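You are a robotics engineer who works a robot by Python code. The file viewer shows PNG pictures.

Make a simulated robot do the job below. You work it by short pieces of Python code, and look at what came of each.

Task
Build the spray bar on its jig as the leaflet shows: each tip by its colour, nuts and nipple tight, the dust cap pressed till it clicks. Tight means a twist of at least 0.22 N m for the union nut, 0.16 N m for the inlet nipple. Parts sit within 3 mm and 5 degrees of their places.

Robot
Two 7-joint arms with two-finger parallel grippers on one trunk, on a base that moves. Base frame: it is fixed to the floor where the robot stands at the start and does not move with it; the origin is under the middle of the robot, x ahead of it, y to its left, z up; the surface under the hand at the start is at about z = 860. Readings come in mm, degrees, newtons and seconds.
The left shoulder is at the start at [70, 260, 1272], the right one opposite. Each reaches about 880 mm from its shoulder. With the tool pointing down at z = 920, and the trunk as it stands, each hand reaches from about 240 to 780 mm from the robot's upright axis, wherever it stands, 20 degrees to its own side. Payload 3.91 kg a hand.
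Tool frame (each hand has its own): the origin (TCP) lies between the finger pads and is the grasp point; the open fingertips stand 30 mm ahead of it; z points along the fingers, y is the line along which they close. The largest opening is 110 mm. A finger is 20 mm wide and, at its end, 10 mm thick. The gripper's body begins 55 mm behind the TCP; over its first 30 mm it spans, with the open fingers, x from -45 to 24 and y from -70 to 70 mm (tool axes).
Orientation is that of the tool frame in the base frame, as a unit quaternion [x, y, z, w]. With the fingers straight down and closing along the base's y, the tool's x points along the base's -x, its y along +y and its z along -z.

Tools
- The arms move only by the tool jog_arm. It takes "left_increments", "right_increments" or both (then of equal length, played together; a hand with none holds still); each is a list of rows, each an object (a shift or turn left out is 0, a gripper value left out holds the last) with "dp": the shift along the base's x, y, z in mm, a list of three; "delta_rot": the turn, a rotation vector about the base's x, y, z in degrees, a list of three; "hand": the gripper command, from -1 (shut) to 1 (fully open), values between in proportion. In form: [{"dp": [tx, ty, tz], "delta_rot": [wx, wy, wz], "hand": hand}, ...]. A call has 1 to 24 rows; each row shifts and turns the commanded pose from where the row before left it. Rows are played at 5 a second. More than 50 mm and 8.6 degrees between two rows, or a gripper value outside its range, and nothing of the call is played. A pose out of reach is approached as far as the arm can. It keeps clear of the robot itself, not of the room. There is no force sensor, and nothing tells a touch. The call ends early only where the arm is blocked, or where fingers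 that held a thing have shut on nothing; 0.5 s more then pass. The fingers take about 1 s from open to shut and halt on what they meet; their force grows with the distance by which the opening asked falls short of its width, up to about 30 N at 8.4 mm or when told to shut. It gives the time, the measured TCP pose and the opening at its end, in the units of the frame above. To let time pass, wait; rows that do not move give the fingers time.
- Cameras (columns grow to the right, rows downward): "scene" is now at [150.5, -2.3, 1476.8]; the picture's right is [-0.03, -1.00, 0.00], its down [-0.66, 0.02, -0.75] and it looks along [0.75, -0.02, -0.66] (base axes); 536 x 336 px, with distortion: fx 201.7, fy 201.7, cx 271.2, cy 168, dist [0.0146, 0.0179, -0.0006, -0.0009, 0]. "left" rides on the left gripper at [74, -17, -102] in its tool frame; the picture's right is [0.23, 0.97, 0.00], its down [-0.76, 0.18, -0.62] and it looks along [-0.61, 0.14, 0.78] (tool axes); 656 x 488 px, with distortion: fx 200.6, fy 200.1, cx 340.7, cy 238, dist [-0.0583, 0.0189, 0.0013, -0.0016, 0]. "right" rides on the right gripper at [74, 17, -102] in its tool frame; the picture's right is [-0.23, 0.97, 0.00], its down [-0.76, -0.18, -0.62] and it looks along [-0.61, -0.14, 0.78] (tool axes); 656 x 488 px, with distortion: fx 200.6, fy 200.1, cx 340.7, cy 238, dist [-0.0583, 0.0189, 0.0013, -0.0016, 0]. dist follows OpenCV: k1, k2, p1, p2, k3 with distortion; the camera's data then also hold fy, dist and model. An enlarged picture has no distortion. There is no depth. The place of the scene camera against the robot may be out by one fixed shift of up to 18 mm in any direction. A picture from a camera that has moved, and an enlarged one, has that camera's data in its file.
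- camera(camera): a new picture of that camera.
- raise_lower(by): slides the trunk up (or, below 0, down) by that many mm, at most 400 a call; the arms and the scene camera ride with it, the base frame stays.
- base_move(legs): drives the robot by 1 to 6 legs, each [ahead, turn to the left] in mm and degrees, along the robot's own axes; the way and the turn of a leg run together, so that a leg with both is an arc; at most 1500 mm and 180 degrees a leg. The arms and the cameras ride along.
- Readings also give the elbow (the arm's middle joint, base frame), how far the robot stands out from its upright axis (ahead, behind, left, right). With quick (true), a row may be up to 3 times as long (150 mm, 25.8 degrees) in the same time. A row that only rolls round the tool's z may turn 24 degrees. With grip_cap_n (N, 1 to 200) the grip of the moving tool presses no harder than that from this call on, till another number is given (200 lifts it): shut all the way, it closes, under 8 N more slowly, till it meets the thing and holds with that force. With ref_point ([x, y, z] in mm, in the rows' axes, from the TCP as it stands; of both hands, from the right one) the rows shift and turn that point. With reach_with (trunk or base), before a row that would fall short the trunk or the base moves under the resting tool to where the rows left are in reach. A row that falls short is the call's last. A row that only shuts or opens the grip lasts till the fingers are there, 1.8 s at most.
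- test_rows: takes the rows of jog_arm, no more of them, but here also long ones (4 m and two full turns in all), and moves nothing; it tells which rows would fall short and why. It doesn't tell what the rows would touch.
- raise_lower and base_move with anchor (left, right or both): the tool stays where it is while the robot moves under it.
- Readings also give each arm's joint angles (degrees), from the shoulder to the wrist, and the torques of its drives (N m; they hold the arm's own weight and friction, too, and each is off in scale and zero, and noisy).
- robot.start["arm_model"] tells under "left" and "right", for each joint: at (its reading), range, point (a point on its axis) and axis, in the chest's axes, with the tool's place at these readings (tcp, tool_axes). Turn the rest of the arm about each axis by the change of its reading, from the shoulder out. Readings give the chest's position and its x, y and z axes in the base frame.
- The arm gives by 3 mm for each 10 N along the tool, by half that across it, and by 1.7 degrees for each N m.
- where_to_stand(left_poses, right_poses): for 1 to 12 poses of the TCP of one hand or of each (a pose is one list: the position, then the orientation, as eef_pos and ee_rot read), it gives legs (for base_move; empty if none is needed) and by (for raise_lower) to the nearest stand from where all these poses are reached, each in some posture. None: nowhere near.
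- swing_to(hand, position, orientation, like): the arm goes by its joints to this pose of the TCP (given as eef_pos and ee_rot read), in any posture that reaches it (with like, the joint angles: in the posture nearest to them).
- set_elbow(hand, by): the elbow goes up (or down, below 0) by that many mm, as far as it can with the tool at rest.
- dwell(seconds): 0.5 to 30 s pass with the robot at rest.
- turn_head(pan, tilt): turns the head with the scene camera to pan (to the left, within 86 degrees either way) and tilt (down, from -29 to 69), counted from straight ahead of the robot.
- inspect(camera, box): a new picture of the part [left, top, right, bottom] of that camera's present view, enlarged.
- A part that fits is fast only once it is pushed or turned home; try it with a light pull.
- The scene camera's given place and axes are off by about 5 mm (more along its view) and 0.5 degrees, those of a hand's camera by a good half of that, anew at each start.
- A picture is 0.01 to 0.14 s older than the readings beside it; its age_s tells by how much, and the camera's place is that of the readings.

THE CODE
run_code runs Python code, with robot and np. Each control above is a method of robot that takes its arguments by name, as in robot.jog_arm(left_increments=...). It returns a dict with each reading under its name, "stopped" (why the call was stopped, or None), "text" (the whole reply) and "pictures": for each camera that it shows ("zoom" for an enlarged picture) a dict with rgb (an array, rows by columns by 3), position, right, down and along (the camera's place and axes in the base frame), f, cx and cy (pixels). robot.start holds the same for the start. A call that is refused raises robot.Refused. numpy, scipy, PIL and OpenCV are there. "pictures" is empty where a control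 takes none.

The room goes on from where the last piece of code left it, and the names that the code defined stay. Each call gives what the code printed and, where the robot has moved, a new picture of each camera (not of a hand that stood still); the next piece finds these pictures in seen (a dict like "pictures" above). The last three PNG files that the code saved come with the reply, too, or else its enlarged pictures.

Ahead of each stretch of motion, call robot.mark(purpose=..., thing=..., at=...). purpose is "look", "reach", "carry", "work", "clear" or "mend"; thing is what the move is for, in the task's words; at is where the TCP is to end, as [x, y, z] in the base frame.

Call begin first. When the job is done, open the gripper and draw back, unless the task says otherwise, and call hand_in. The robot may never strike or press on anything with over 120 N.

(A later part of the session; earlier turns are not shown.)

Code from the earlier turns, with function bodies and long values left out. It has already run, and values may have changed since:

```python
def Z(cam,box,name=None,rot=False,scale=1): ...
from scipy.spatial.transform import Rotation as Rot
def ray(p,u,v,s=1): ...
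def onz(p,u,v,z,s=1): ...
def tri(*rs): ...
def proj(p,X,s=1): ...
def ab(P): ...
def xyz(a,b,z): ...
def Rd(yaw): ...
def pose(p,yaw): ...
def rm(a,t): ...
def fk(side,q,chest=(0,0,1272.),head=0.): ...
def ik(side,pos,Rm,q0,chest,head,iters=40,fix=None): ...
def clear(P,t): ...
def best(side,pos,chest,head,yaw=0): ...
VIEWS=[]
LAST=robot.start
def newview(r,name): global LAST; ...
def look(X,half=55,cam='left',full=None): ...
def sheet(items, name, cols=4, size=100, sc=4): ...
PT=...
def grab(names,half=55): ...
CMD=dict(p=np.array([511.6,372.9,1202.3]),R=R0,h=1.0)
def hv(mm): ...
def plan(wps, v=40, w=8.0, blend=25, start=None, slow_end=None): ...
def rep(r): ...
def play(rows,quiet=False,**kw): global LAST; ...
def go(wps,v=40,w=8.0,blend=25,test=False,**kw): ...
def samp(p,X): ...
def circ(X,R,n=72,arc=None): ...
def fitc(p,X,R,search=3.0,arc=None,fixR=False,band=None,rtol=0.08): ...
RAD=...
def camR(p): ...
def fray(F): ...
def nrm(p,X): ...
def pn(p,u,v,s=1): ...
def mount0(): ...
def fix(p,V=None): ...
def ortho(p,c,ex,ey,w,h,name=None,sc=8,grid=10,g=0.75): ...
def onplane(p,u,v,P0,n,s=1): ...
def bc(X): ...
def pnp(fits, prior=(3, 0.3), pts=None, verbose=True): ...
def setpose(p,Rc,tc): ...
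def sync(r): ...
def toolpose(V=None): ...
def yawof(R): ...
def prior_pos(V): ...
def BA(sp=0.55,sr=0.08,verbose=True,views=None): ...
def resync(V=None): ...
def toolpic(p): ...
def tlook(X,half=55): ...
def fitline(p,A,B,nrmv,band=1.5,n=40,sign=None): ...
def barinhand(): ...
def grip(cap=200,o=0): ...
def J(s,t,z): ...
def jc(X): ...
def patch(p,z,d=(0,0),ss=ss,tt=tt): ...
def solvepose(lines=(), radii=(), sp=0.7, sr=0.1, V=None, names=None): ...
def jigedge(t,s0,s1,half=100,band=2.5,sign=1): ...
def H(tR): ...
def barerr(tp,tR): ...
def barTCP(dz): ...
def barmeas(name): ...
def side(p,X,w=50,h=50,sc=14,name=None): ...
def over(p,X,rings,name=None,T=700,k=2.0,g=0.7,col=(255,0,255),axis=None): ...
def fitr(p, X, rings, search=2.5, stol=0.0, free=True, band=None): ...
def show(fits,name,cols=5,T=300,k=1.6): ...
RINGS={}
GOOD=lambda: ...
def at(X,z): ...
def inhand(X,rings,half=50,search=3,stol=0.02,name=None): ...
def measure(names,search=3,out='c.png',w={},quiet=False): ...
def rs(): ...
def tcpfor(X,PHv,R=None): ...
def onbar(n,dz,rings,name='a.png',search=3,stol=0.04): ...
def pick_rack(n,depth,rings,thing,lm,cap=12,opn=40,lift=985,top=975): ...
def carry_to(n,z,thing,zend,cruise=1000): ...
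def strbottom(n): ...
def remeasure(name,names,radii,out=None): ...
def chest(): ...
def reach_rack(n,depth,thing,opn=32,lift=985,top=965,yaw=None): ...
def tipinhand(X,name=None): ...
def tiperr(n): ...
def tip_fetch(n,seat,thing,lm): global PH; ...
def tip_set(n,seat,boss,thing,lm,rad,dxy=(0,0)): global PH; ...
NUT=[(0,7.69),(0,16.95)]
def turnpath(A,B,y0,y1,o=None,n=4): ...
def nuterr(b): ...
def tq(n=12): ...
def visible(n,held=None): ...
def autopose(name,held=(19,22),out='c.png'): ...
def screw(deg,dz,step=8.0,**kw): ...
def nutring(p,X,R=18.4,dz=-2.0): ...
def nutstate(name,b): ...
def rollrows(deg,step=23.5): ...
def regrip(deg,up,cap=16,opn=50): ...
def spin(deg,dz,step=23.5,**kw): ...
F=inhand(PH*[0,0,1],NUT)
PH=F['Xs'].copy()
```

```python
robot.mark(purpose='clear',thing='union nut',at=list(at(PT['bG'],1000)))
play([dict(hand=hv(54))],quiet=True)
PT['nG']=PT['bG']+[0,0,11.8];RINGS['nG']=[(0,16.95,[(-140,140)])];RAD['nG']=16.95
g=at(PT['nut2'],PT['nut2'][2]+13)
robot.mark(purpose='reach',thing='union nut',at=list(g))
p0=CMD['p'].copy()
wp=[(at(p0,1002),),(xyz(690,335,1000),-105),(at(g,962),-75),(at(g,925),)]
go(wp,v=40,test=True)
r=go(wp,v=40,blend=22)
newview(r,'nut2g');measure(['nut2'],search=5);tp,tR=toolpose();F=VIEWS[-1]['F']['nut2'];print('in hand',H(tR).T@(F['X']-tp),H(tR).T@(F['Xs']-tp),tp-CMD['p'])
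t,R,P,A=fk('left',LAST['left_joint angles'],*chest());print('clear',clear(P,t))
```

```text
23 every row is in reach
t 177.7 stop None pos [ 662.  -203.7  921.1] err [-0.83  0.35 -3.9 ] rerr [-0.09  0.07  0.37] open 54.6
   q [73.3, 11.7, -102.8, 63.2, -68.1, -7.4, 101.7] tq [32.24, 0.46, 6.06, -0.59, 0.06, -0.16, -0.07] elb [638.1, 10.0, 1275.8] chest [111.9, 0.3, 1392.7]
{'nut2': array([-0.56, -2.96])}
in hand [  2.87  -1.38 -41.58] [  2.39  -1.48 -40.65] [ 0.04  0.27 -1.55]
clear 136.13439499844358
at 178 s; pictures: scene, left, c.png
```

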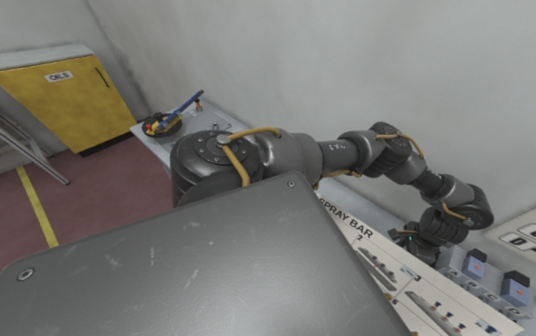

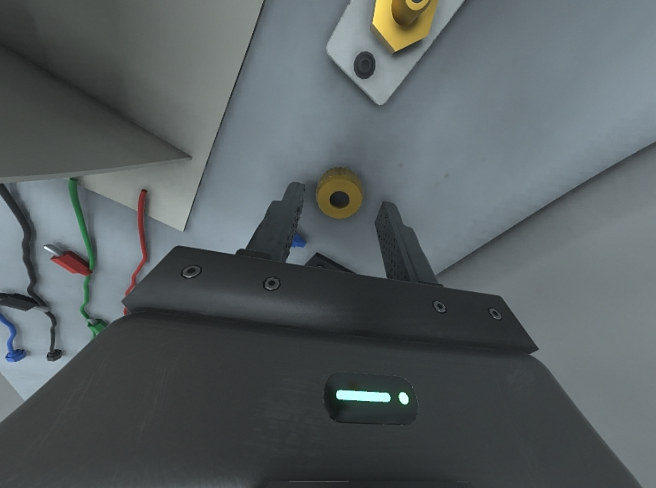

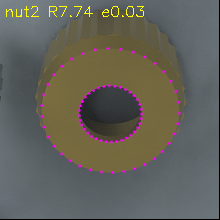

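```python
def nut_grasp(n,depth=12.5):
    global PH
    tp,tR=toolpose();F=VIEWS[-1]['F'][n];d=F['Xs']-tp+[0,0,depth]
    r=go([(CMD['p']+d*[1,1,0.5],),(CMD['p']+d,)],v=10,blend=0);newview(r,n+'g2')
    F=inhand(np.array([0,0,-depth]),NUT)
    assert np.abs(F['Xs'][:2]).max()<2.5
    grip(17);F=inhand(F['Xs'],NUT);PH=F['Xs'].copy()
nut_grasp('nut2')
tgt=at(PT['bR'],983)-H(Rd(31))@(PH*[1,1,0])
robot.mark(purpose='carry',thing='union nut',at=list(at(tgt,953)))
p0=CMD['p'].copy()
r=go([(p0+[0,0,40],),(at(p0,975),),(xyz(687,335,1005),-50),(at(tgt,1012),31),(tgt,)],v=42,w=8.4,blend=20)
LM=['cap','tY','nG','pinB','pinS','sFL','sBL','sFR','sBR']
autopose('nut2h');F=inhand(PH,NUT,name='a.png');PH=F['X'].copy();e=nuterr('bR')
```

```text
t 179.1 stop None pos [ 661.2 -207.8  895.3] err [-0.8  -0.96 -1.55] rerr [-0.25  0.05  0.37] open 54.6
   q [70.8, 9.7, -104.0, 57.9, -65.3, -7.1, 98.6] tq [31.82, 0.4, 5.76, -0.99, 0.02, -0.06, -0.08] elb [626.9, 2.2, 1262.0] chest [111.6, -0.1, 1392.7]
hand frame [ -1.4   -0.63 -12.5 ] by size [ -0.37  -0.38 -14.17] rms 0.031
t 180.4 stop None pos [ 661.6 -208.9  895. ] err [-0.4  -2.06 -1.85] rerr [-0.07 -0.09  0.27] open 37.1
   q [70.7, 9.5, -104.0, 57.5, -65.4, -7.1, 98.5] tq [31.8, 0.87, 5.86, -0.99, 0.07, -0.15, -0.05] elb [626.9, 1.0, 1258.7] chest [111.7, -0.6, 1394.2]
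hand frame [ -0.59   0.03 -14.17] by size [ -0.98  -0.06 -13.54] rms 0.031
t 187.0 stop None pos [576.3 396.7 980.1] err [ 1.12 -1.45 -2.9 ] rerr [0.  0.  0.1] open 37.1
   q [72.1, 106.6, -116.5, 118.1, -48.0, -14.3, 160.3] tq [-0.1, 5.48, 5.04, -0.4, 0.0, -0.14, -0.01] elb [458.5, 526.8, 1405.1] chest [112.7, 0.4, 1392.6]
['tY', 'pinS', 'sFL', 'sBR']
pose corr [-0.41 -1.08 -0.49  0.16 -0.06  0.12] res [-0.8 -1.6 -1.   1.3  1.7  0.2 -0.1 -0.6 -0.2] 
  tcp [576.05 396.42 980.56] ypr [31.29 -0.11  0.12] true-cmd [ 0.87 -1.73 -2.44] [ 0.16 -0.03  0.29]
hand frame [ -0.98  -0.05 -13.54] by size [ -0.93  -0.04 -13.62] rms 0.043
top - ref [ 0.88 -1.69 44.84]
at 187 s; pictures: scene, left, c.png, a.png
```

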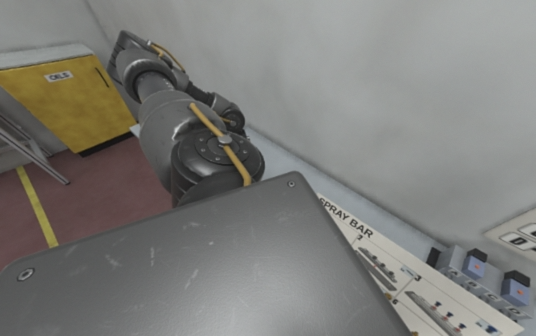

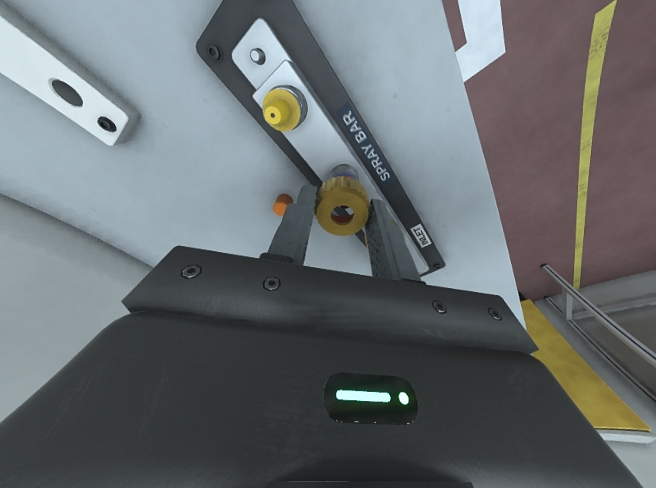

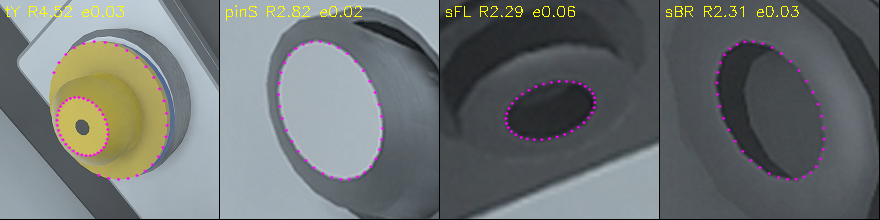

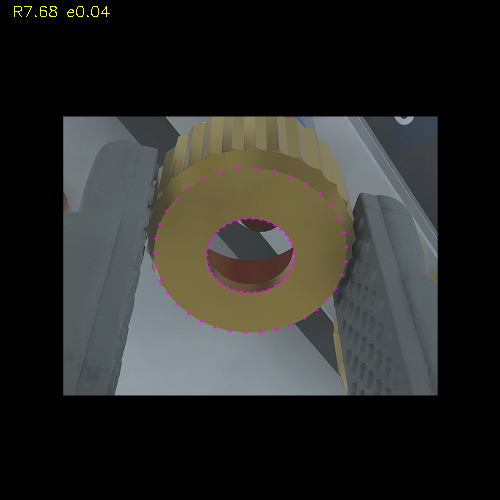

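```python
rs()
r=go([(CMD['p']-[e[0],e[1],6],),(CMD['p']-[e[0],e[1],e[2]-24],)],v=7,blend=0)
autopose('nut2h2');e=nuterr('bR');F=inhand(PH,NUT,name='a.png')
```

```text
t 188.7 stop None pos [574.2 397.9 960.5] err [-0.97 -0.2   0.78] rerr [0.  0.  0.1] open 37.1
   q [71.3, 104.2, -120.9, 115.7, -42.5, -14.8, 159.2] tq [0.45, 6.53, 5.26, -0.3, -0.05, 0.02, -0.05] elb [471.6, 520.2, 1399.6] chest [112.4, 0.3, 1392.6]
['tY', 'pinS', 'sFL', 'sBR']
pose corr [ 0.4  -0.2  -0.78  0.22 -0.08  0.1 ] res [-1.1 -1.2 -1.4  1.7  1.7  0.1 -0.2 -0.6 -0.2] 
  tcp [574.95 398.17 960.29] ypr [31.28 -0.14  0.11] true-cmd [-0.22  0.07  0.57] [ 0.16 -0.06  0.28]
top - ref [-0.21  0.07 24.57]
hand frame [ -0.98  -0.06 -13.54] by size [ -0.97  -0.05 -13.55] rms 0.034
at 189 s; pictures: scene, left, c.png, a.png
```

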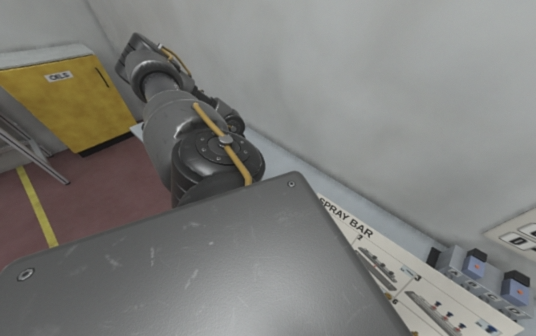

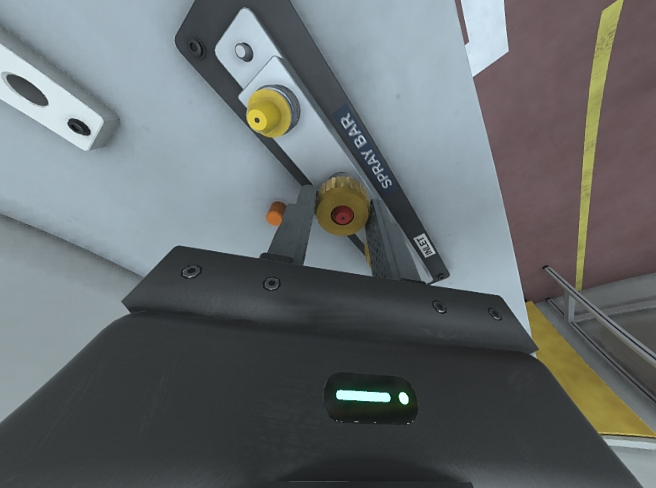

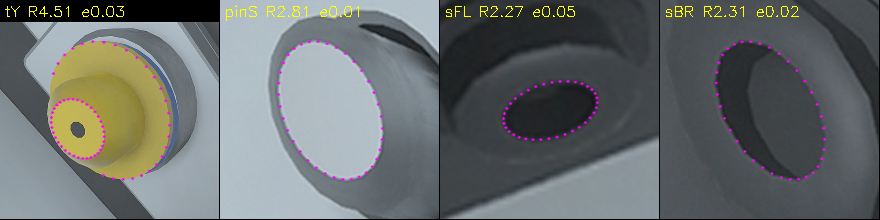

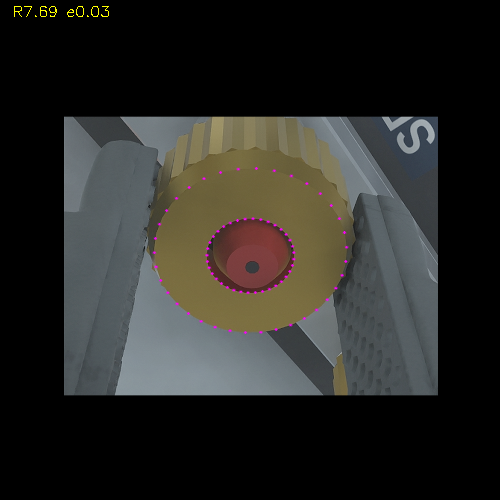

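```python
r=go([(CMD['p']-[0,0,9.5],)],v=3)
LOG=[];e=nutstate('n2_0','bR')
assert e[2]<19
robot.mark(purpose='work',thing='union nut',at=list(at(PT['bR'],946)))
r=screw(326,-1.0,step=8.4);e=nutstate('n2_1','bR')
```

```text
t 189.8 stop None pos [575.2 398.2 952. ] err [0.03 0.1  1.78] rerr [0.  0.  0.1] open 37.1
   q [70.9, 103.0, -122.4, 114.6, -40.3, -14.8, 159.0] tq [-0.87, 4.81, 3.64, -0.11, 0.1, 0.17, -0.01] elb [477.3, 519.5, 1398.1] chest [111.3, -0.7, 1392.7]
['tY', 'pinS', 'sFL', 'sBR']
pose corr [ 0.29 -0.69 -0.1   0.14 -0.01  0.09] res [-1.4 -0.7 -1.3  1.4  1.3  0.2 -0.2 -0.3 -0.4] 
  tcp [574.91 397.95 953.06] ypr [31.3  -0.13  0.05] true-cmd [-0.26 -0.15  2.84] [ 0.11 -0.09  0.3 ]
hand frame [ -1.    -0.05 -13.54] by size [ -0.92  -0.03 -13.66] rms 0.035
top-boss [-0.27 -0.17 17.34] tip vs nut [-0.3   0.44 10.66] ribs 21 phase 6.07
t 198.9 stop None pos [573.9 398.6 951.7] err [-0.83  0.14  2.48] rerr [-0.1  -0.06  0.25] open 37.4
   q [53.0, 101.1, -110.2, 114.9, -34.2, -14.2, -165.3] tq [0.08, 11.18, 3.62, -1.12, -0.08, -0.15, -0.05] elb [497.2, 509.6, 1411.1] chest [112.0, -0.4, 1392.1]
['cap', 'tY']
pose corr [-0.34 -0.41  0.16  0.09 -0.07  0.09] res [-0.1  0.8  1.2  0.2 -0.6  1.1] 
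  tcp [574.27 398.35 952.38] ypr [65.44 -0.1  -0.08] true-cmd [-0.45 -0.12  3.15] [ 0.06 -0.11  0.44]
hand frame [ -0.98  -0.05 -13.54] by size [ -0.9   -0.03 -13.68] rms 0.04
top-boss [-0.43 -0.15 16.65] tip vs nut [ 0.73  0.52 11.35] ribs 29 phase -5.9
at 199 s; pictures: scene, left, c.png, a.png
```

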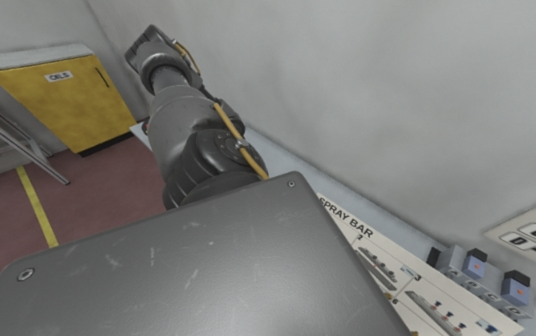

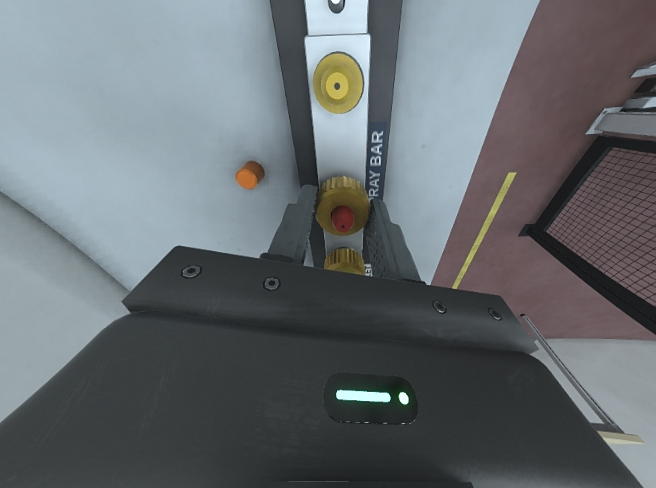

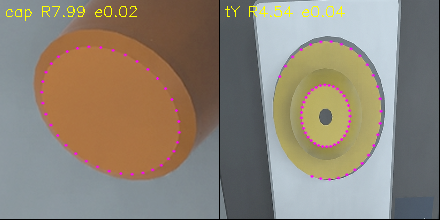

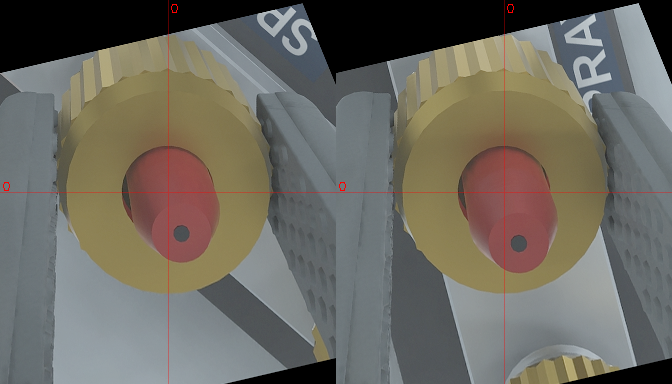

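```python
def stroke(name,b,deg,up,back=325):
    global PH
    r=regrip(back,up,cap=17)
    F=inhand(PH*[0,0,1],NUT);PH=F['Xs'].copy()
    e0=nutstate(name+'a',b)
    r=spin(deg,-1.8*deg/325) if np.hypot(*PH[:2])<1.0 else screw(deg,-1.8*deg/325,step=8.4)
    return e0,nutstate(name+'b',b)
e0,e1=stroke('n2_2','bR',325,1.5)
assert e0[2]<16.6 and e1[2]<15.6
e0,e1=stroke('n2_3','bR',325,0.5)
```

```text
t 204.3 stop None pos [573.1 397.7 953.2] err [-1.26  0.14  2.48] rerr [0.02 0.36 0.49] open 37.2
   q [72.4, 103.2, -123.5, 114.7, -41.1, -15.0, 158.4] tq [-1.47, 6.71, 4.02, -0.61, -0.32, -0.31, -0.06] elb [478.4, 519.4, 1395.9] chest [112.2, -0.7, 1392.2]
hand frame [ -0.34  -0.13 -13.54] by size [  0.17  -0.01 -14.37] rms 0.037
['tY', 'pinS', 'sFL', 'sBR']
pose corr [ 0.44 -1.17 -1.35  0.34 -0.07  0.11] res [-2.3 -1.6 -1.9  3.3  2.4  0.2 -0.3 -0.6 -0.3] 
  tcp [574.1  397.26 951.72] ypr [30.73 -0.01  0.37] true-cmd [-0.26 -0.3   1.  ] [0.33 0.18 0.73]
hand frame [  0.21  -0.03 -14.37] by size [  0.21  -0.03 -14.37] rms 0.038
top-boss [-0.12 -0.18 15.17] tip vs nut [-0.61  0.53 12.83] ribs 22 phase 4.66
t 207.9 stop None pos [573.5 397.4 951.1] err [-0.86 -0.16  2.18] rerr [0.04 0.16 0.35] open 37.2
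   q [55.6, 100.9, -112.6, 114.7, -34.7, -14.4, -165.3] tq [-0.59, 10.57, 3.29, -1.05, -0.27, -0.37, -0.04] elb [494.7, 510.4, 1408.9] chest [111.9, -0.3, 1392.8]
['tY']
pose corr [ 0.26 -0.59 -0.46 -0.02 -0.01 -0.  ] res [-0.1 -0.1  0.5] 
  tcp [573.86 397.15 950.69] ypr [65.49  0.07  0.09] true-cmd [-0.5  -0.4   1.76] [-0.02  0.11  0.49]
hand frame [  0.27  -0.04 -14.37] by size [  0.33  -0.03 -14.46] rms 0.035
top-boss [-0.39 -0.21 14.14] tip vs nut [ 0.33  0.54 13.86] ribs 29 phase 5.66
t 213.2 stop None pos [574.6 398.2 951.5] err [0.16 0.49 2.08] rerr [ 0.36 -0.02  0.49] open 37.2
   q [71.5, 102.8, -123.5, 114.6, -40.2, -15.3, 158.4] tq [-1.81, 6.37, 2.88, 0.57, -0.37, 0.17, -0.1] elb [478.8, 517.7, 1395.4] chest [112.2, 0.2, 1392.6]
hand frame [ -0.69  -0.08 -14.37] by size [ -0.33   0.01 -14.94] rms 0.04
['tY', 'pinS', 'sFL', 'sBR']
pose corr [-0.56 -1.68 -1.31  0.16  0.    0.13] res [-2.2 -1.4 -2.1  3.2  2.1  0.3 -0.4 -0.5 -0.4] 
  tcp [574.53 397.49 950.36] ypr [30.62 -0.22  0.4 ] true-cmd [ 0.1  -0.22  0.94] [0.46 0.01 0.62]
hand frame [ -0.34   0.   -14.94] by size [ -0.31   0.01 -14.98] rms 0.037
top-boss [-0.13 -0.16 13.23] tip vs nut [-0.65  0.52 14.77] ribs 22 phase 3.18
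t 216.9 stop None pos [572.7 397.6 948.2] err [-1.74 -0.11  0.58] rerr [-0.12  0.19  0.5 ] open 37.2
   q [52.1, 100.5, -110.1, 114.4, -33.4, -14.0, -165.2] tq [-0.22, 11.26, 3.15, -1.1, -0.28, -0.22, -0.12] elb [500.0, 507.6, 1408.8] chest [111.7, 0.2, 1392.5]
['cap', 'tY']
pose corr [ 0.42 -0.76  1.33  0.17 -0.17  0.16] res [-0.2  1.2  1.5  0.1 -0.8  0.8] 
  tcp [573.84 397.79 949.9 ] ypr [65.76 -0.11  0.02] true-cmd [-0.6   0.08  2.28] [ 0.11 -0.02  0.76]
hand frame [ -0.24  -0.01 -14.94] by size [ -0.32  -0.03 -14.81] rms 0.042
top-boss [-0.61  0.   12.77] tip vs nut [ 0.6   0.61 15.23] ribs 29 phase 5.03
at 217 s; pictures: scene, c.png, a.png
```

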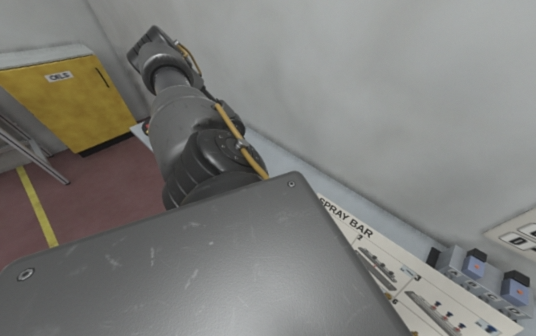

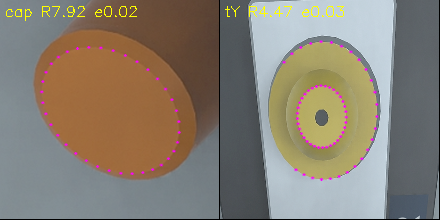

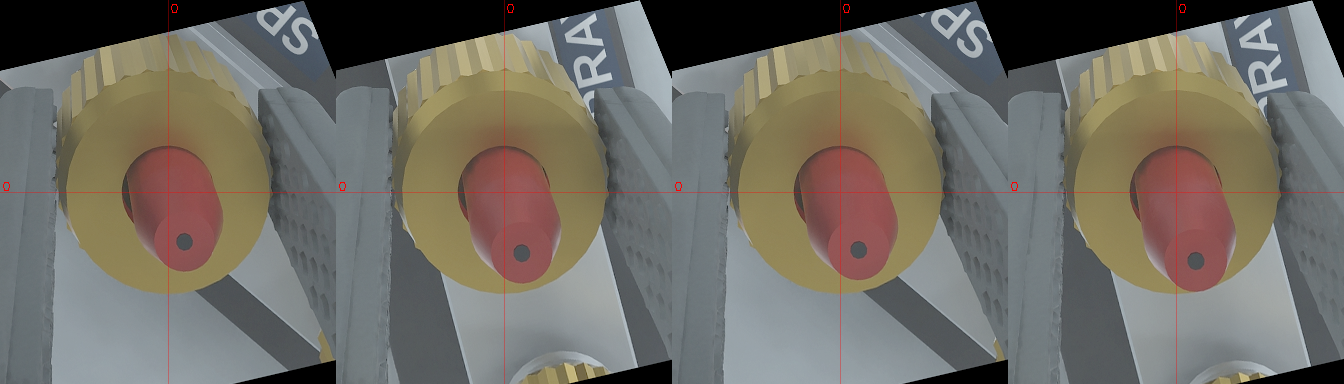

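```python
def finish(name,b,up,first=135,back=325):
    global PH
    r=regrip(back,up,cap=17)
    F=inhand(PH*[0,0,1],NUT);PH=F['Xs'].copy()
    r=spin(first,-0.5,step=18);T=[r['left_joint torques'][6]]
    for k in range(6):
        if sum(t<-0.33 for t in T)>=2: break
        r=play([dict(delta_rot=[0,0,-6])]*3);T.append(r['left_joint torques'][6])
    print(T);return nutstate(name,b)
e=finish('n2_4','bR',0.0)
```

```text
t 222.0 stop None pos [572.6 397.3 948.1] err [-1.69 -0.11  0.48] rerr [-0.2   0.3   0.27] open 37.1
   q [71.9, 102.7, -124.0, 114.2, -39.9, -14.8, 158.0] tq [-1.42, 7.0, 3.89, -0.67, -0.3, -0.5, 0.06] elb [479.1, 517.3, 1394.9] chest [112.0, 0.5, 1392.3]
hand frame [  0.07  -0.01 -14.94] by size [ -0.14  -0.06 -14.61] rms 0.037
t 224.7 stop None pos [574.3 400.4 948.4] err [0.01 2.99 1.28] rerr [0.   0.   0.78] open 37.5
   q [64.5, 101.7, -119.3, 114.2, -36.9, -14.7, 23.9] tq [-0.61, 6.91, 3.42, 0.67, -0.32, 0.14, -0.49] elb [485.7, 514.3, 1400.8] chest [111.8, 0.7, 1392.7]
t 226.1 stop None pos [574.7 400.3 948.7] err [0.41 2.89 1.58] rerr [0.   0.   0.74] open 36.5
   q [62.5, 101.4, -117.6, 114.4, -36.5, -14.6, 6.3] tq [1.73, 7.62, 4.53, 0.84, 0.02, 0.1, 0.04] elb [489.3, 514.0, 1402.1] chest [111.7, 2.1, 1392.6]
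t 227.3 stop None pos [575.5 398.2 948.5] err [1.21 0.79 1.38] rerr [-0.04  0.11  0.62] open 37.5
   q [60.4, 101.1, -116.2, 114.3, -35.8, -14.4, -11.6] tq [-0.05, 8.4, 3.43, 0.44, 0.06, 0.01, -0.29] elb [494.7, 510.3, 1403.6] chest [111.9, -0.0, 1393.1]
t 228.3 stop None pos [575.3 398.1 948.4] err [1.01 0.69 1.28] rerr [-0.04  0.23  1.15] open 37.3
   q [62.0, 101.4, -117.3, 114.4, -36.3, -14.5, -29.3] tq [-0.48, 8.87, 3.91, -0.65, -0.43, -0.45, -0.46] elb [490.1, 514.6, 1404.4] chest [114.3, -0.6, 1393.3]
[-0.49, 0.04, -0.29, -0.46]
['cap', 'nG', 'sBR']
pose corr [ 0.17 -0.78 -0.16  0.18 -0.03  0.06] res [-0.1 -1.6 -0.3  0.7  0.9 -0.5 -0.7  0.4] 
  tcp [574.59 397.68 948.68] ypr [-157.75   -0.1    -0.17] true-cmd [0.3  0.27 1.56] [0.12 0.15 1.25]
hand frame [  0.07  -0.08 -14.61] by size [  0.31  -0.02 -15.01] rms 0.036
top-boss [ 0.09  0.17 11.89] tip vs nut [ 0.11 -0.69 16.11] ribs 19 phase 4.46
at 228 s; pictures: scene, left, c.png, a.png
```

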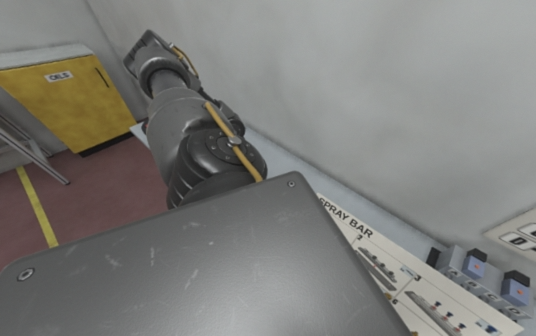

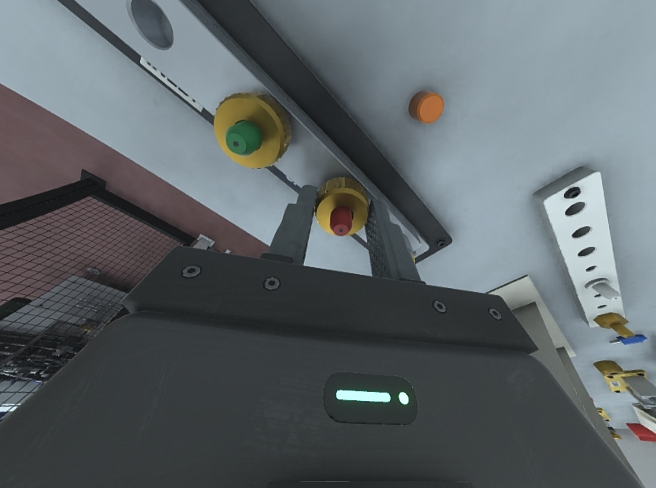

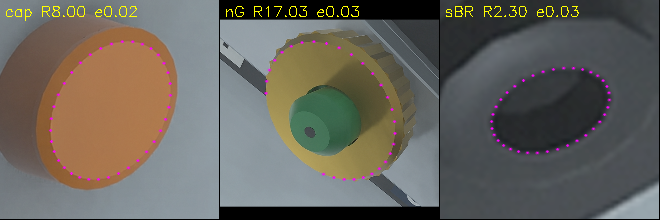

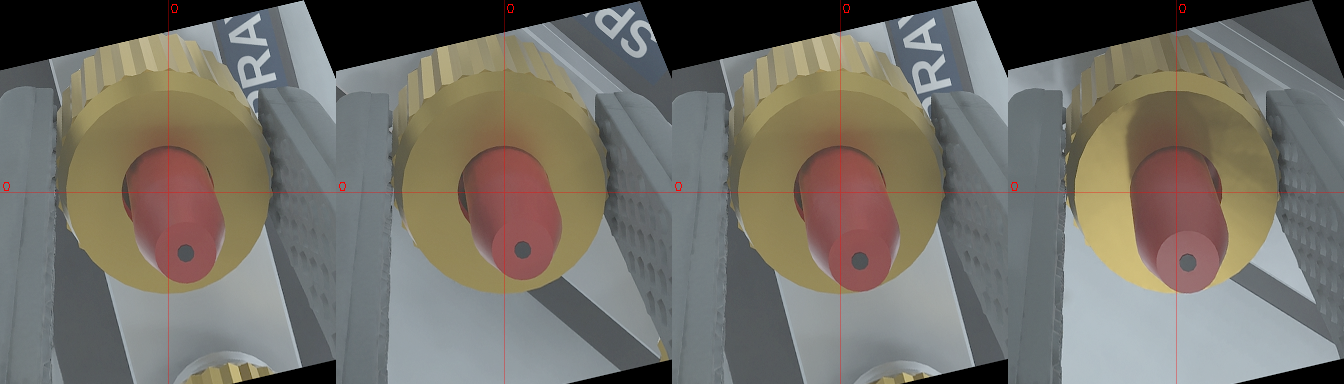

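```python
robot.mark(purpose='clear',thing='union nut',at=list(at(PT['bR'],1005)))
play([dict(hand=hv(54))],quiet=True)
PT['nR']=PT['bR']+[0,0,11.9];RINGS['nR']=RINGS['nG'];RAD['nR']=16.95
p0=CMD['p'].copy()
r=go([(at(p0,995),),(at(p0,1008)+[14,0,0],-140)],v=30,blend=10)
g=at(PT['nut3'],PT['nut3'][2]+13)
robot.mark(purpose='reach',thing='union nut',at=list(g))
def basego(turn):
    global LAST
    r=robot.base_move(legs=[[0,turn]]);LAST=r;print(r['robot x, y, heading'],r['stopped'],r['text'][-60:])
    newview(r,'base');V=VIEWS[-1];tp,tR=toolpose()
    CMD['p']=0.5*(tp+V['pos']);CMD['R']=Rot.from_matrix([tR.as_matrix(),Rot.from_quat(V['quat']).as_matrix()]).mean();print(CMD['p'],yawof(CMD['R']))
    CMD['R']=Rd(yawof(CMD['R'])[0]);rep(r)
basego(-28)
wp=[(xyz(665,0,1000),-110),(xyz(650,-220,1000),-100),(at(g,985),),(at(g,930),)]
go(wp,v=38,test=True)
for w in wp+[(g,)]:
    print(w[0],[(c,m,int(q[2]),int(ab(e)[0])) for c,m,q,e in best('left',w[0],*chest(),yaw=-100)])
```

```text
t 231.0 stop None pos [ 588.4  397.5 1008.7] err [0.11 0.09 0.7 ] rerr [-0.11 -0.04  0.75] open 54.1
   q [62.8, 107.9, -103.9, 119.1, -50.5, -10.7, -8.5] tq [-0.41, 8.25, 5.79, -0.65, -0.01, 0.0, 0.04] elb [457.7, 527.2, 1427.1] chest [112.7, 0.7, 1393.4]
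[116.5, -0.2, -62.0] None 0.0007], [0.0006, 0.0005, 1.0]]
head pan, tilt: [67.9, 48.1]
[ 718.11  134.7  1009.48] [-166.79   -0.11    0.08]
t 233.5 stop None pos [ 717.6  134.7 1008.5] err [-0.51  0.   -0.98] rerr [-0.13  0.1   0.  ] open 54.1
   q [64.5, 107.8, -104.9, 118.9, -51.4, -10.8, -8.6] tq [-0.09, 7.51, 5.86, -0.76, -0.01, -0.03, -0.1] elb [661.1, 307.4, 1425.0] chest [113.3, 0.8, 1393.4]
20 every row is in reach
[ 655.88 -109.76 1000.  ] [(125, 5, -80, 718), (125, 11, -95, 724), (125, 17, -110, 729), (125, 22, -125, 733), (125, 7, -140, 736)]
[ 604.78 -324.26 1000.  ] [(112, 6, -95, 712), (112, 16, -110, 713), (112, 22, -125, 707), (112, 7, -140, 692)]
[ 566.38 -425.93  985.  ] [(135, 7, -95, 654), (135, 17, -110, 655), (135, 22, -125, 647), (135, 7, -140, 632)]
[ 566.38 -425.93  930.  ] [(111, 0, -65, 620), (123, 5, -80, 632), (128, 12, -95, 638), (130, 20, -110, 640), (127, 22, -125, 635), (123, 7, -140, 624)]
[ 566.38 -425.93  894.87] [(21, 3, -20, 565), (47, 2, -35, 583), (70, 3, -50, 597), (91, 6, -65, 608), (102, 10, -80, 617), (105, 16, -95, 623), (106, 23, -110, 626), (107, 22, -125, 623), (104, 7, -140, 614)]
at 234 s; pictures: scene, right, left
```

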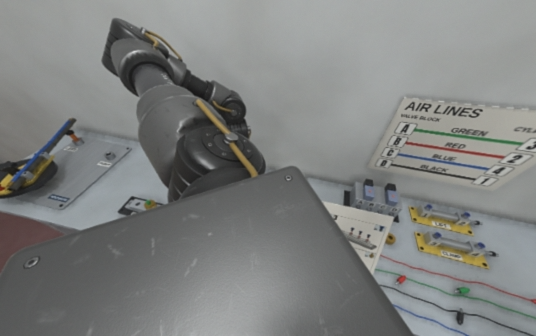

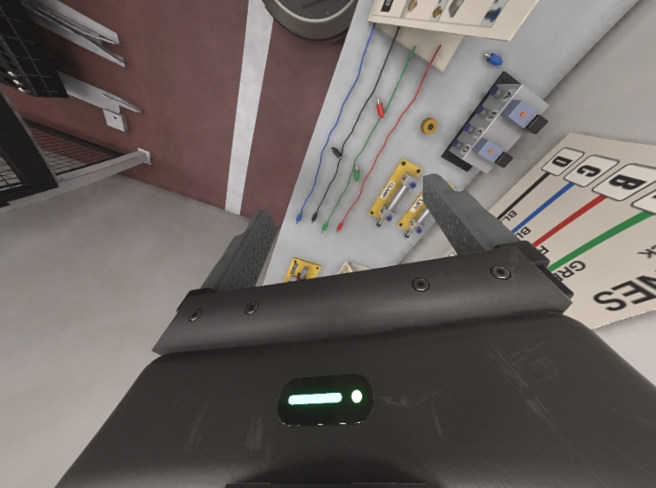

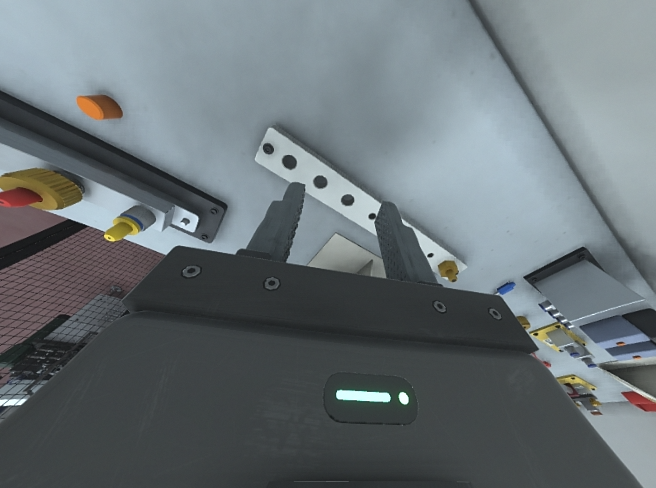

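```python
r=go(wp,v=38,blend=22)
newview(r,'nut3g');measure(['nut3'],search=7);tp,tR=toolpose();F=VIEWS[-1]['F']['nut3'];print('in hand',H(tR).T@(F['X']-tp),H(tR).T@(F['Xs']-tp),tp-CMD['p'])
t,R,P,A=fk('left',LAST['left_joint angles'],*chest());print('clear',clear(P,t))
```

```text
t 238.0 stop None pos [ 567.  -427.   929.2] err [ 0.62 -1.07 -0.8 ] rerr [-0.01 -0.16  0.02] open 54.1
   q [76.4, 16.1, -108.0, 61.7, -64.8, -1.7, 99.4] tq [33.1, 1.68, 6.05, -0.67, 0.05, -0.13, 0.05] elb [611.0, -219.4, 1295.5] chest [111.4, -0.8, 1392.4]
{'nut3': array([-2.37, -4.01])}
in hand [  2.91  -1.96 -47.18] [  2.9   -1.96 -47.16] [-0.09 -1.48 -0.95]
clear 129.01641550112862
at 238 s; pictures: scene, left, c.png
```

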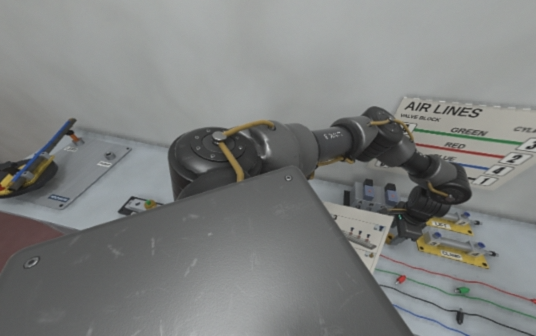

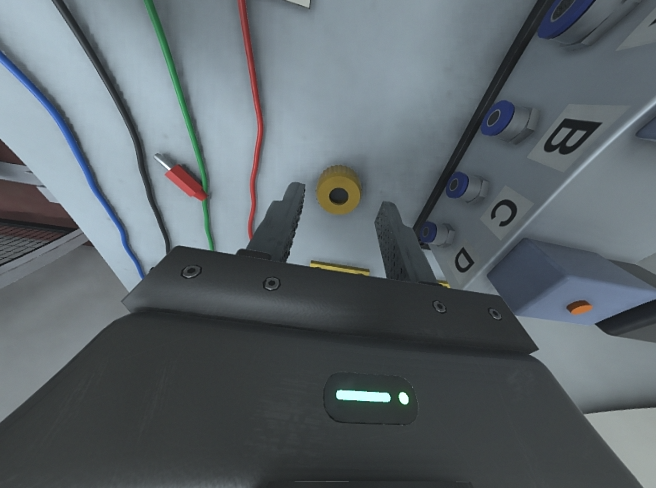

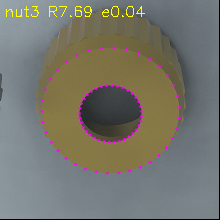

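```python
nut_grasp('nut3')
tgt=at(PT['bY'],983)-H(Rd(17))@(PH*[1,1,0])
robot.mark(purpose='carry',thing='union nut',at=list(at(tgt,953)))
p0=CMD['p'].copy()
r=go([(p0+[0,0,40],),(at(p0,985),),(xyz(652,-220,1000),-100),(xyz(672,0,1005),-90),(xyz(680,235,1015),-62)],v=42,blend=22)
basego(27)
newview(LAST,'n3c');F=inhand(PH,NUT,name='a.png')
```

```text
t 239.6 stop None pos [ 566.5 -429.   895.3] err [ 2.41 -0.55 -0.03] rerr [0.   0.   0.02] open 54.1
   q [73.0, 13.6, -109.2, 55.2, -61.7, -1.1, 96.1] tq [32.58, 1.13, 5.4, -1.4, 0.05, -0.1, -0.06] elb [599.0, -223.1, 1274.1] chest [111.9, -0.6, 1392.4]
hand frame [  0.22  -1.21 -12.5 ] by size [  1.1   -1.01 -13.9 ] rms 0.031
t 240.9 stop None pos [ 566.  -429.2  895.4] err [ 1.91 -0.75  0.07] rerr [0.   0.   0.02] open 36.4
   q [72.9, 13.5, -109.0, 55.0, -61.8, -1.1, 96.0] tq [33.11, 1.1, 5.36, -1.86, -0.1, -0.1, -0.08] elb [599.0, -223.1, 1274.1] chest [111.7, -0.5, 1392.4]
hand frame [  0.68  -0.03 -13.9 ] by size [  0.68  -0.03 -13.91] rms 0.031
t 245.2 stop None pos [ 712.1  119.4 1014.6] err [ 2.64 -0.14 -0.4 ] rerr [-0.14  0.22 -0.1 ] open 36.4
   q [74.6, 107.9, -108.8, 121.2, -58.2, -12.3, 98.8] tq [-0.65, 5.29, 6.5, -0.03, -0.09, -0.11, 0.0] elb [659.7, 309.3, 1404.6] chest [111.5, -0.1, 1390.8]
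[113.4, -1.9, -34.8] None .0004], [0.0004, -0.0008, 1.0]]
head pan, tilt: [67.9, 48.1]
[ 591.2   379.18 1014.42] [-34.94  -0.11  -0.03]
t 247.1 stop None pos [ 591.3  378.9 1013.4] err [ 0.1  -0.28 -1.02] rerr [-0.03 -0.11  0.03] open 36.4
   q [74.6, 107.8, -108.8, 121.2, -58.1, -12.4, 98.8] tq [-0.69, 5.12, 6.07, -0.45, -0.04, -0.13, 0.02] elb [454.7, 527.6, 1404.4] chest [113.2, -0.3, 1392.2]
hand frame [  0.64  -0.03 -13.91] by size [  0.71  -0.01 -14.02] rms 0.043
at 247 s; pictures: scene, right, left, a.png
```

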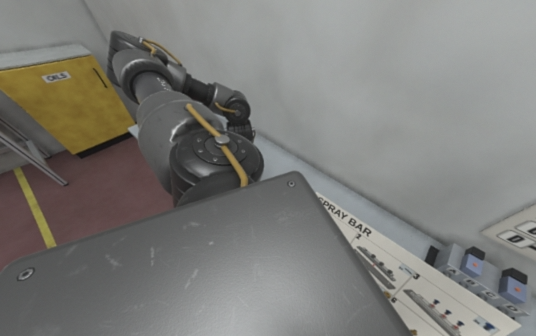

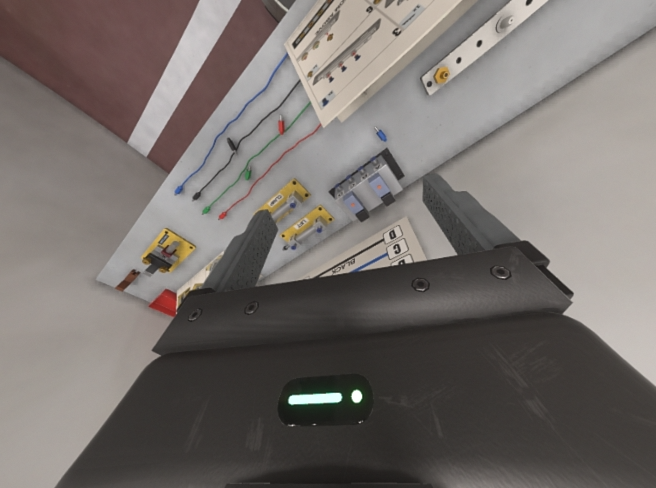

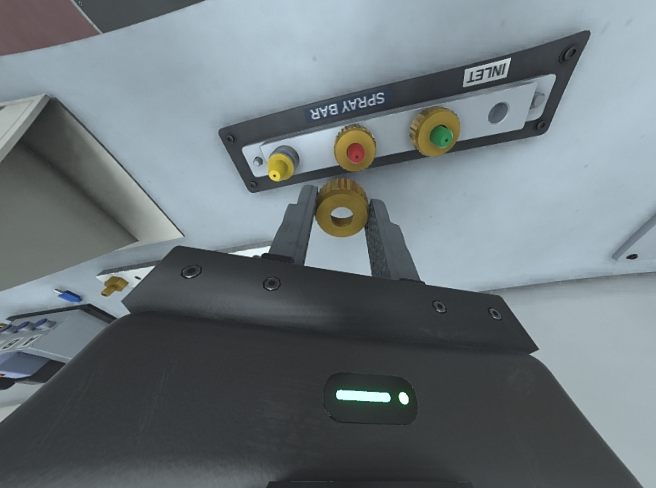

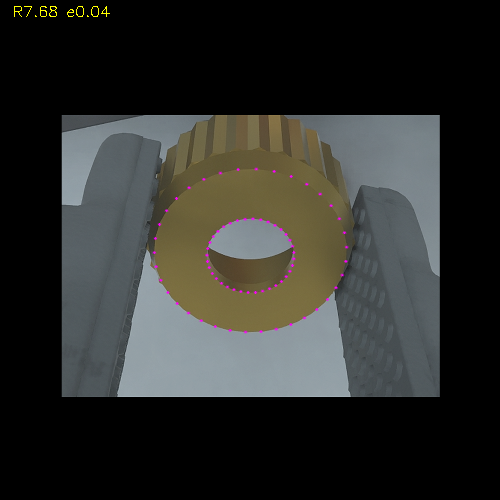

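```python
PH=F['X'].copy()
FIXED=['sFL','sBL','sFR','sBR','pinS']
measure(FIXED+['tY','nR','nG','inlet']);solvepose(names=FIXED)
V=VIEWS[-1]
for n in ('tY','nR','nG','inlet'):
    f=V['F'][n];u,v=proj(f['p'],f['X'])[0];X=onz(fix(V['z'][n]),u,v,PT[n][2]);print(n,jc(X),jc(PT[n]))
rs()
r=go([(at(tgt,1010),10),(tgt,17)],v=16,w=8.4,blend=10)
LM=['cap','nR','nG','pinS','sFL','sFR','sBR']
autopose('nut3h');F=inhand(PH,NUT,name='a.png');PH=F['X'].copy();e=nuterr('bY')
```

```text
{'sFL': array([0.25, 1.68]), 'sBL': array([0.53, 1.56]), 'sFR': array([-0.25, -0.16]), 'sBR': array([ 0.01, -0.18]), 'pinS': array([-0.15, -0.1 ]), 'tY': array([-0.05,  0.92]), 'nR': array([-0.17,  0.95]), 'nG': array([0.08, 1.36]), 'inlet': array([0.27, 1.67])}
pose corr [ 0.07 -0.18 -0.28 -0.05  0.01 -0.01] res [-0.1 -0.1 -0.   0.1 -0.  -0.4 -0.2 -0.   0.3  0.5] 
  tcp [ 591.29  378.98 1014.18] ypr [-34.93  -0.13  -0.1 ] true-cmd [ 0.09 -0.2  -0.24] [-0.16 -0.05  0.01]
tY [-104.12   -0.45  950.19] [-105.08   -0.18  950.19]
nR [-34.88  -0.34 934.09] [-35.3    0.06 934.09]
nG [ 34.91  -0.1  933.99] [ 34.55   0.18 933.99]
inlet [ 99.82   0.1  903.  ] [ 99.48   0.22 903.  ]
t 249.5 stop None pos [561.5 328.8 982.4] err [-0.35  0.28 -0.6 ] rerr [-0.23 -0.03 -0.32] open 36.4
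   q [73.1, 100.3, -117.1, 127.6, -51.1, -22.3, 160.1] tq [2.28, 5.2, 5.41, 0.72, -0.06, -0.01, -0.07] elb [499.1, 506.1, 1390.6] chest [113.1, 0.3, 1392.2]
['cap', 'nG', 'pinS', 'sFL', 'sFR', 'sBR']
pose corr [ 0.43 -0.32 -0.47 -0.02 -0.01  0.02] res [-0.5  2.   0.9 -2.3  0.4 -2.2 -0.1 -0.2  0.8 -1.7  0.8 -0.3  0.7 -0.1] 
  tcp [562.   328.22 982.2 ] ypr [16.7   0.02 -0.21] true-cmd [ 0.14 -0.3  -0.8 ] [-0.21 -0.04 -0.3 ]
hand frame [  0.66  -0.03 -13.91] by size [  0.72  -0.01 -14.01] rms 0.043
top - ref [ 0.13 -0.36 46.1 ]
at 250 s; pictures: scene, left, c.png, a.png
```

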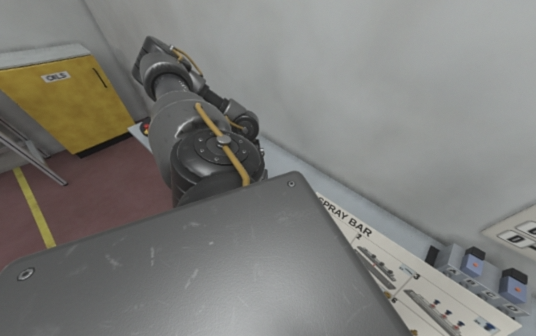

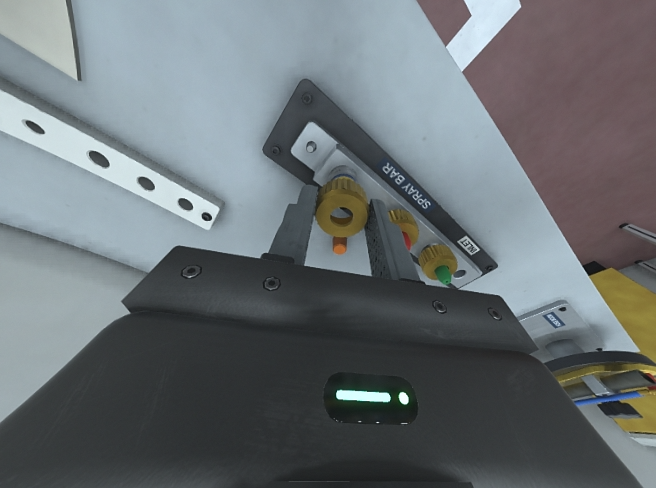

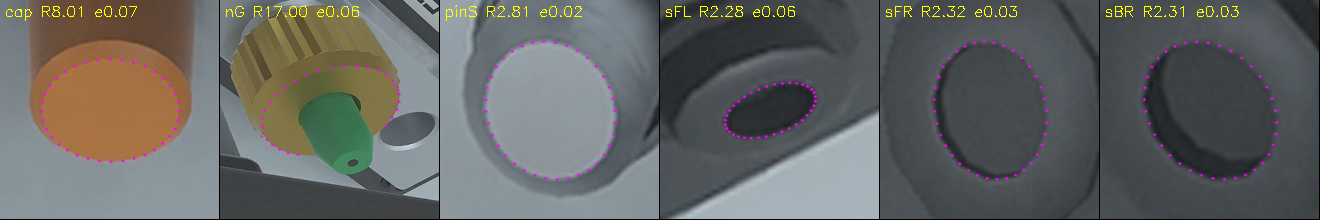

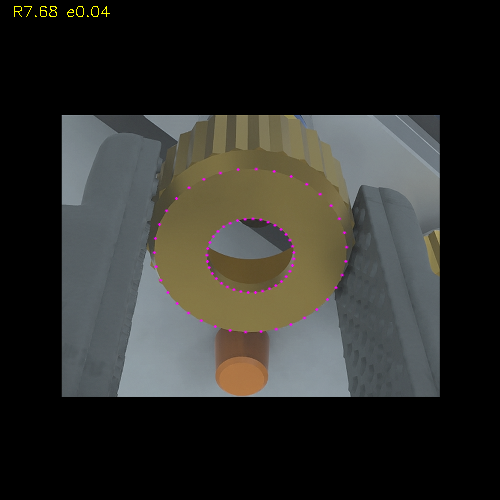

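```python
PT['bY']=J(-104.85,-0.45,922.19);PT['nR']=J(-34.9,-0.3,934.1);PT['nG']=J(34.95,-0.1,934.1);PT['inlet']=J(99.85,0.1,903);PT['bR']=at(PT['nR'],922.19);PT['bG']=at(PT['nG'],922.19)
LM=['cap','pinS','sFL','sFR','sBR']
solvepose(names=LM,radii=['cap']);e=nuterr('bY');rs()
r=go([(CMD['p']-[e[0],e[1],6],),(CMD['p']-[e[0],e[1],e[2]-24],)],v=7,blend=0)
autopose('nut3h2');e=nuterr('bY');F=inhand(PH,NUT,name='a.png')
```

```text
pose corr [ 0.15 -0.13 -0.39 -0.07 -0.07  0.03] res [-1.1  1.2  1.1 -0.6 -0.1  0.3 -0.8  0.5  0.1  0.8 -0.3] 
  tcp [561.82 328.34 982.31] ypr [16.71 -0.02 -0.27] true-cmd [-0.03 -0.19 -0.69] [-0.26 -0.1  -0.29]
top - ref [ 0.35 -0.69 46.21]
t 251.7 stop None pos [562.4 329.5 960.8] err [0.93 0.48 0.7 ] rerr [-0.23 -0.03 -0.32] open 36.4
   q [71.1, 97.9, -120.6, 124.9, -45.0, -23.3, 158.0] tq [2.71, 5.99, 4.89, 1.02, -0.07, -0.16, 0.01] elb [512.4, 499.1, 1385.2] chest [113.1, 0.3, 1392.2]
['cap', 'pinS', 'sFL', 'sFR', 'sBR']
pose corr [-0.82  0.57  0.28 -0.04 -0.12  0.  ] res [-1.2  2.3  0.2 -0.2 -0.4  0.2 -0.9  0.6  0.1  0.5 -0.4] 
  tcp [561.28 329.7  961.43] ypr [16.68 -0.   -0.25] true-cmd [-0.19  0.67  1.33] [-0.24 -0.07 -0.32]
top - ref [-0.2   0.68 25.33]
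hand frame [  0.66  -0.03 -13.91] by size [  0.72  -0.01 -14.01] rms 0.038
at 252 s; pictures: scene, left, c.png, a.png
```

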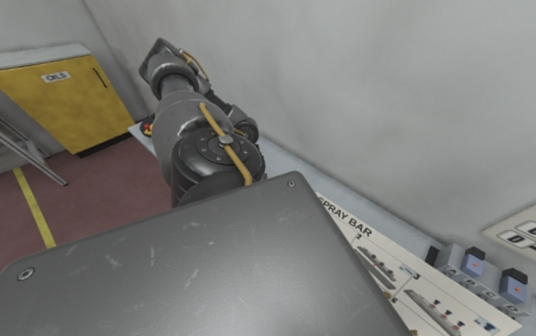

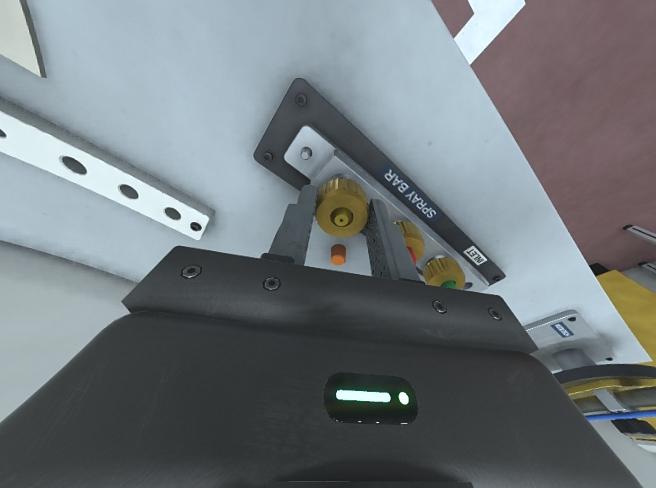

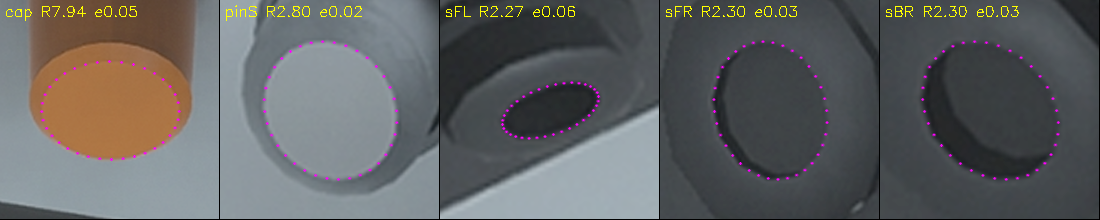

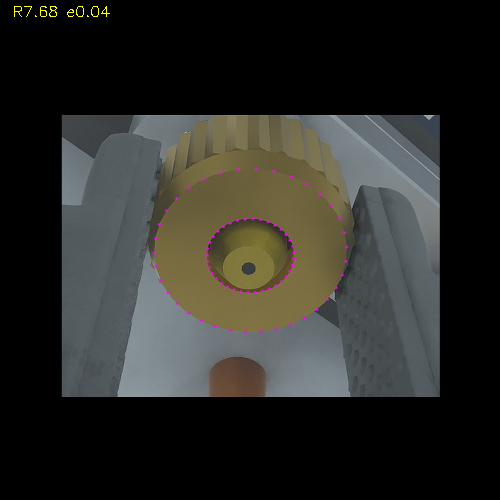

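```python
r=go([(CMD['p']-[0,0.3,10],)],v=3)
LOG=[];e=nutstate('n3_0','bY')
assert e[2]<19
robot.mark(purpose='work',thing='union nut',at=list(at(PT['bY'],946)))
r=screw(324,-1.0,step=8.4);e=nutstate('n3_1','bY')
```

```text
t 253.1 stop None pos [561.3 329.  953.1] err [-0.17  0.28  3.  ] rerr [-0.1  -0.13 -0.32] open 36.3
   q [70.3, 96.7, -121.8, 123.8, -42.8, -23.6, 157.4] tq [1.43, 5.72, 3.12, 0.97, -0.29, 0.26, 0.07] elb [519.0, 495.0, 1382.1] chest [111.2, -0.4, 1391.6]
['cap', 'pinS', 'sFL', 'sFR', 'sBR']
pose corr [-0.26  0.28  0.13 -0.07 -0.11 -0.01] res [-0.6  1.6  0.2 -0.2 -0.1  0.  -0.7  0.  -0.1  0.8 -0.4] 
  tcp [561.52 329.36 953.96] ypr [16.66 -0.14 -0.2 ] true-cmd [0.05 0.63 3.86] [-0.15 -0.19 -0.34]
hand frame [  0.61  -0.05 -13.91] by size [  0.71  -0.02 -14.08] rms 0.036
top-boss [ 0.03  0.33 17.86] tip vs nut [ 0.49  0.48 10.14] ribs 24 phase 5.88
t 261.7 stop None pos [562.4 328.4 952.3] err [0.71 0.02 3.2 ] rerr [-0.   -0.26 -0.43] open 36.3
   q [61.8, 95.9, -114.9, 123.9, -41.0, -24.0, -166.2] tq [1.91, 6.89, 3.63, 1.65, 0.02, 0.32, -0.09] elb [522.0, 495.2, 1383.5] chest [113.7, 1.2, 1392.3]
['pinS', 'sFR', 'sBR']
pose corr [-0.15 -0.47  0.02 -0.03  0.01  0.11] res [-0.  -0.  -0.2 -0.8  0.2  0.8] 
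  tcp [561.94 328.83 951.88] ypr [52.73 -0.16 -0.2 ] true-cmd [0.24 0.45 2.78] [ 0.01 -0.25 -0.27]
hand frame [  0.67  -0.06 -13.91] by size [  0.78  -0.03 -14.09] rms 0.039
top-boss [ 0.31  0.2  15.78] tip vs nut [ 0.52  0.09 12.22] ribs 24 phase 3.68
at 262 s; pictures: scene, left, c.png, a.png
```

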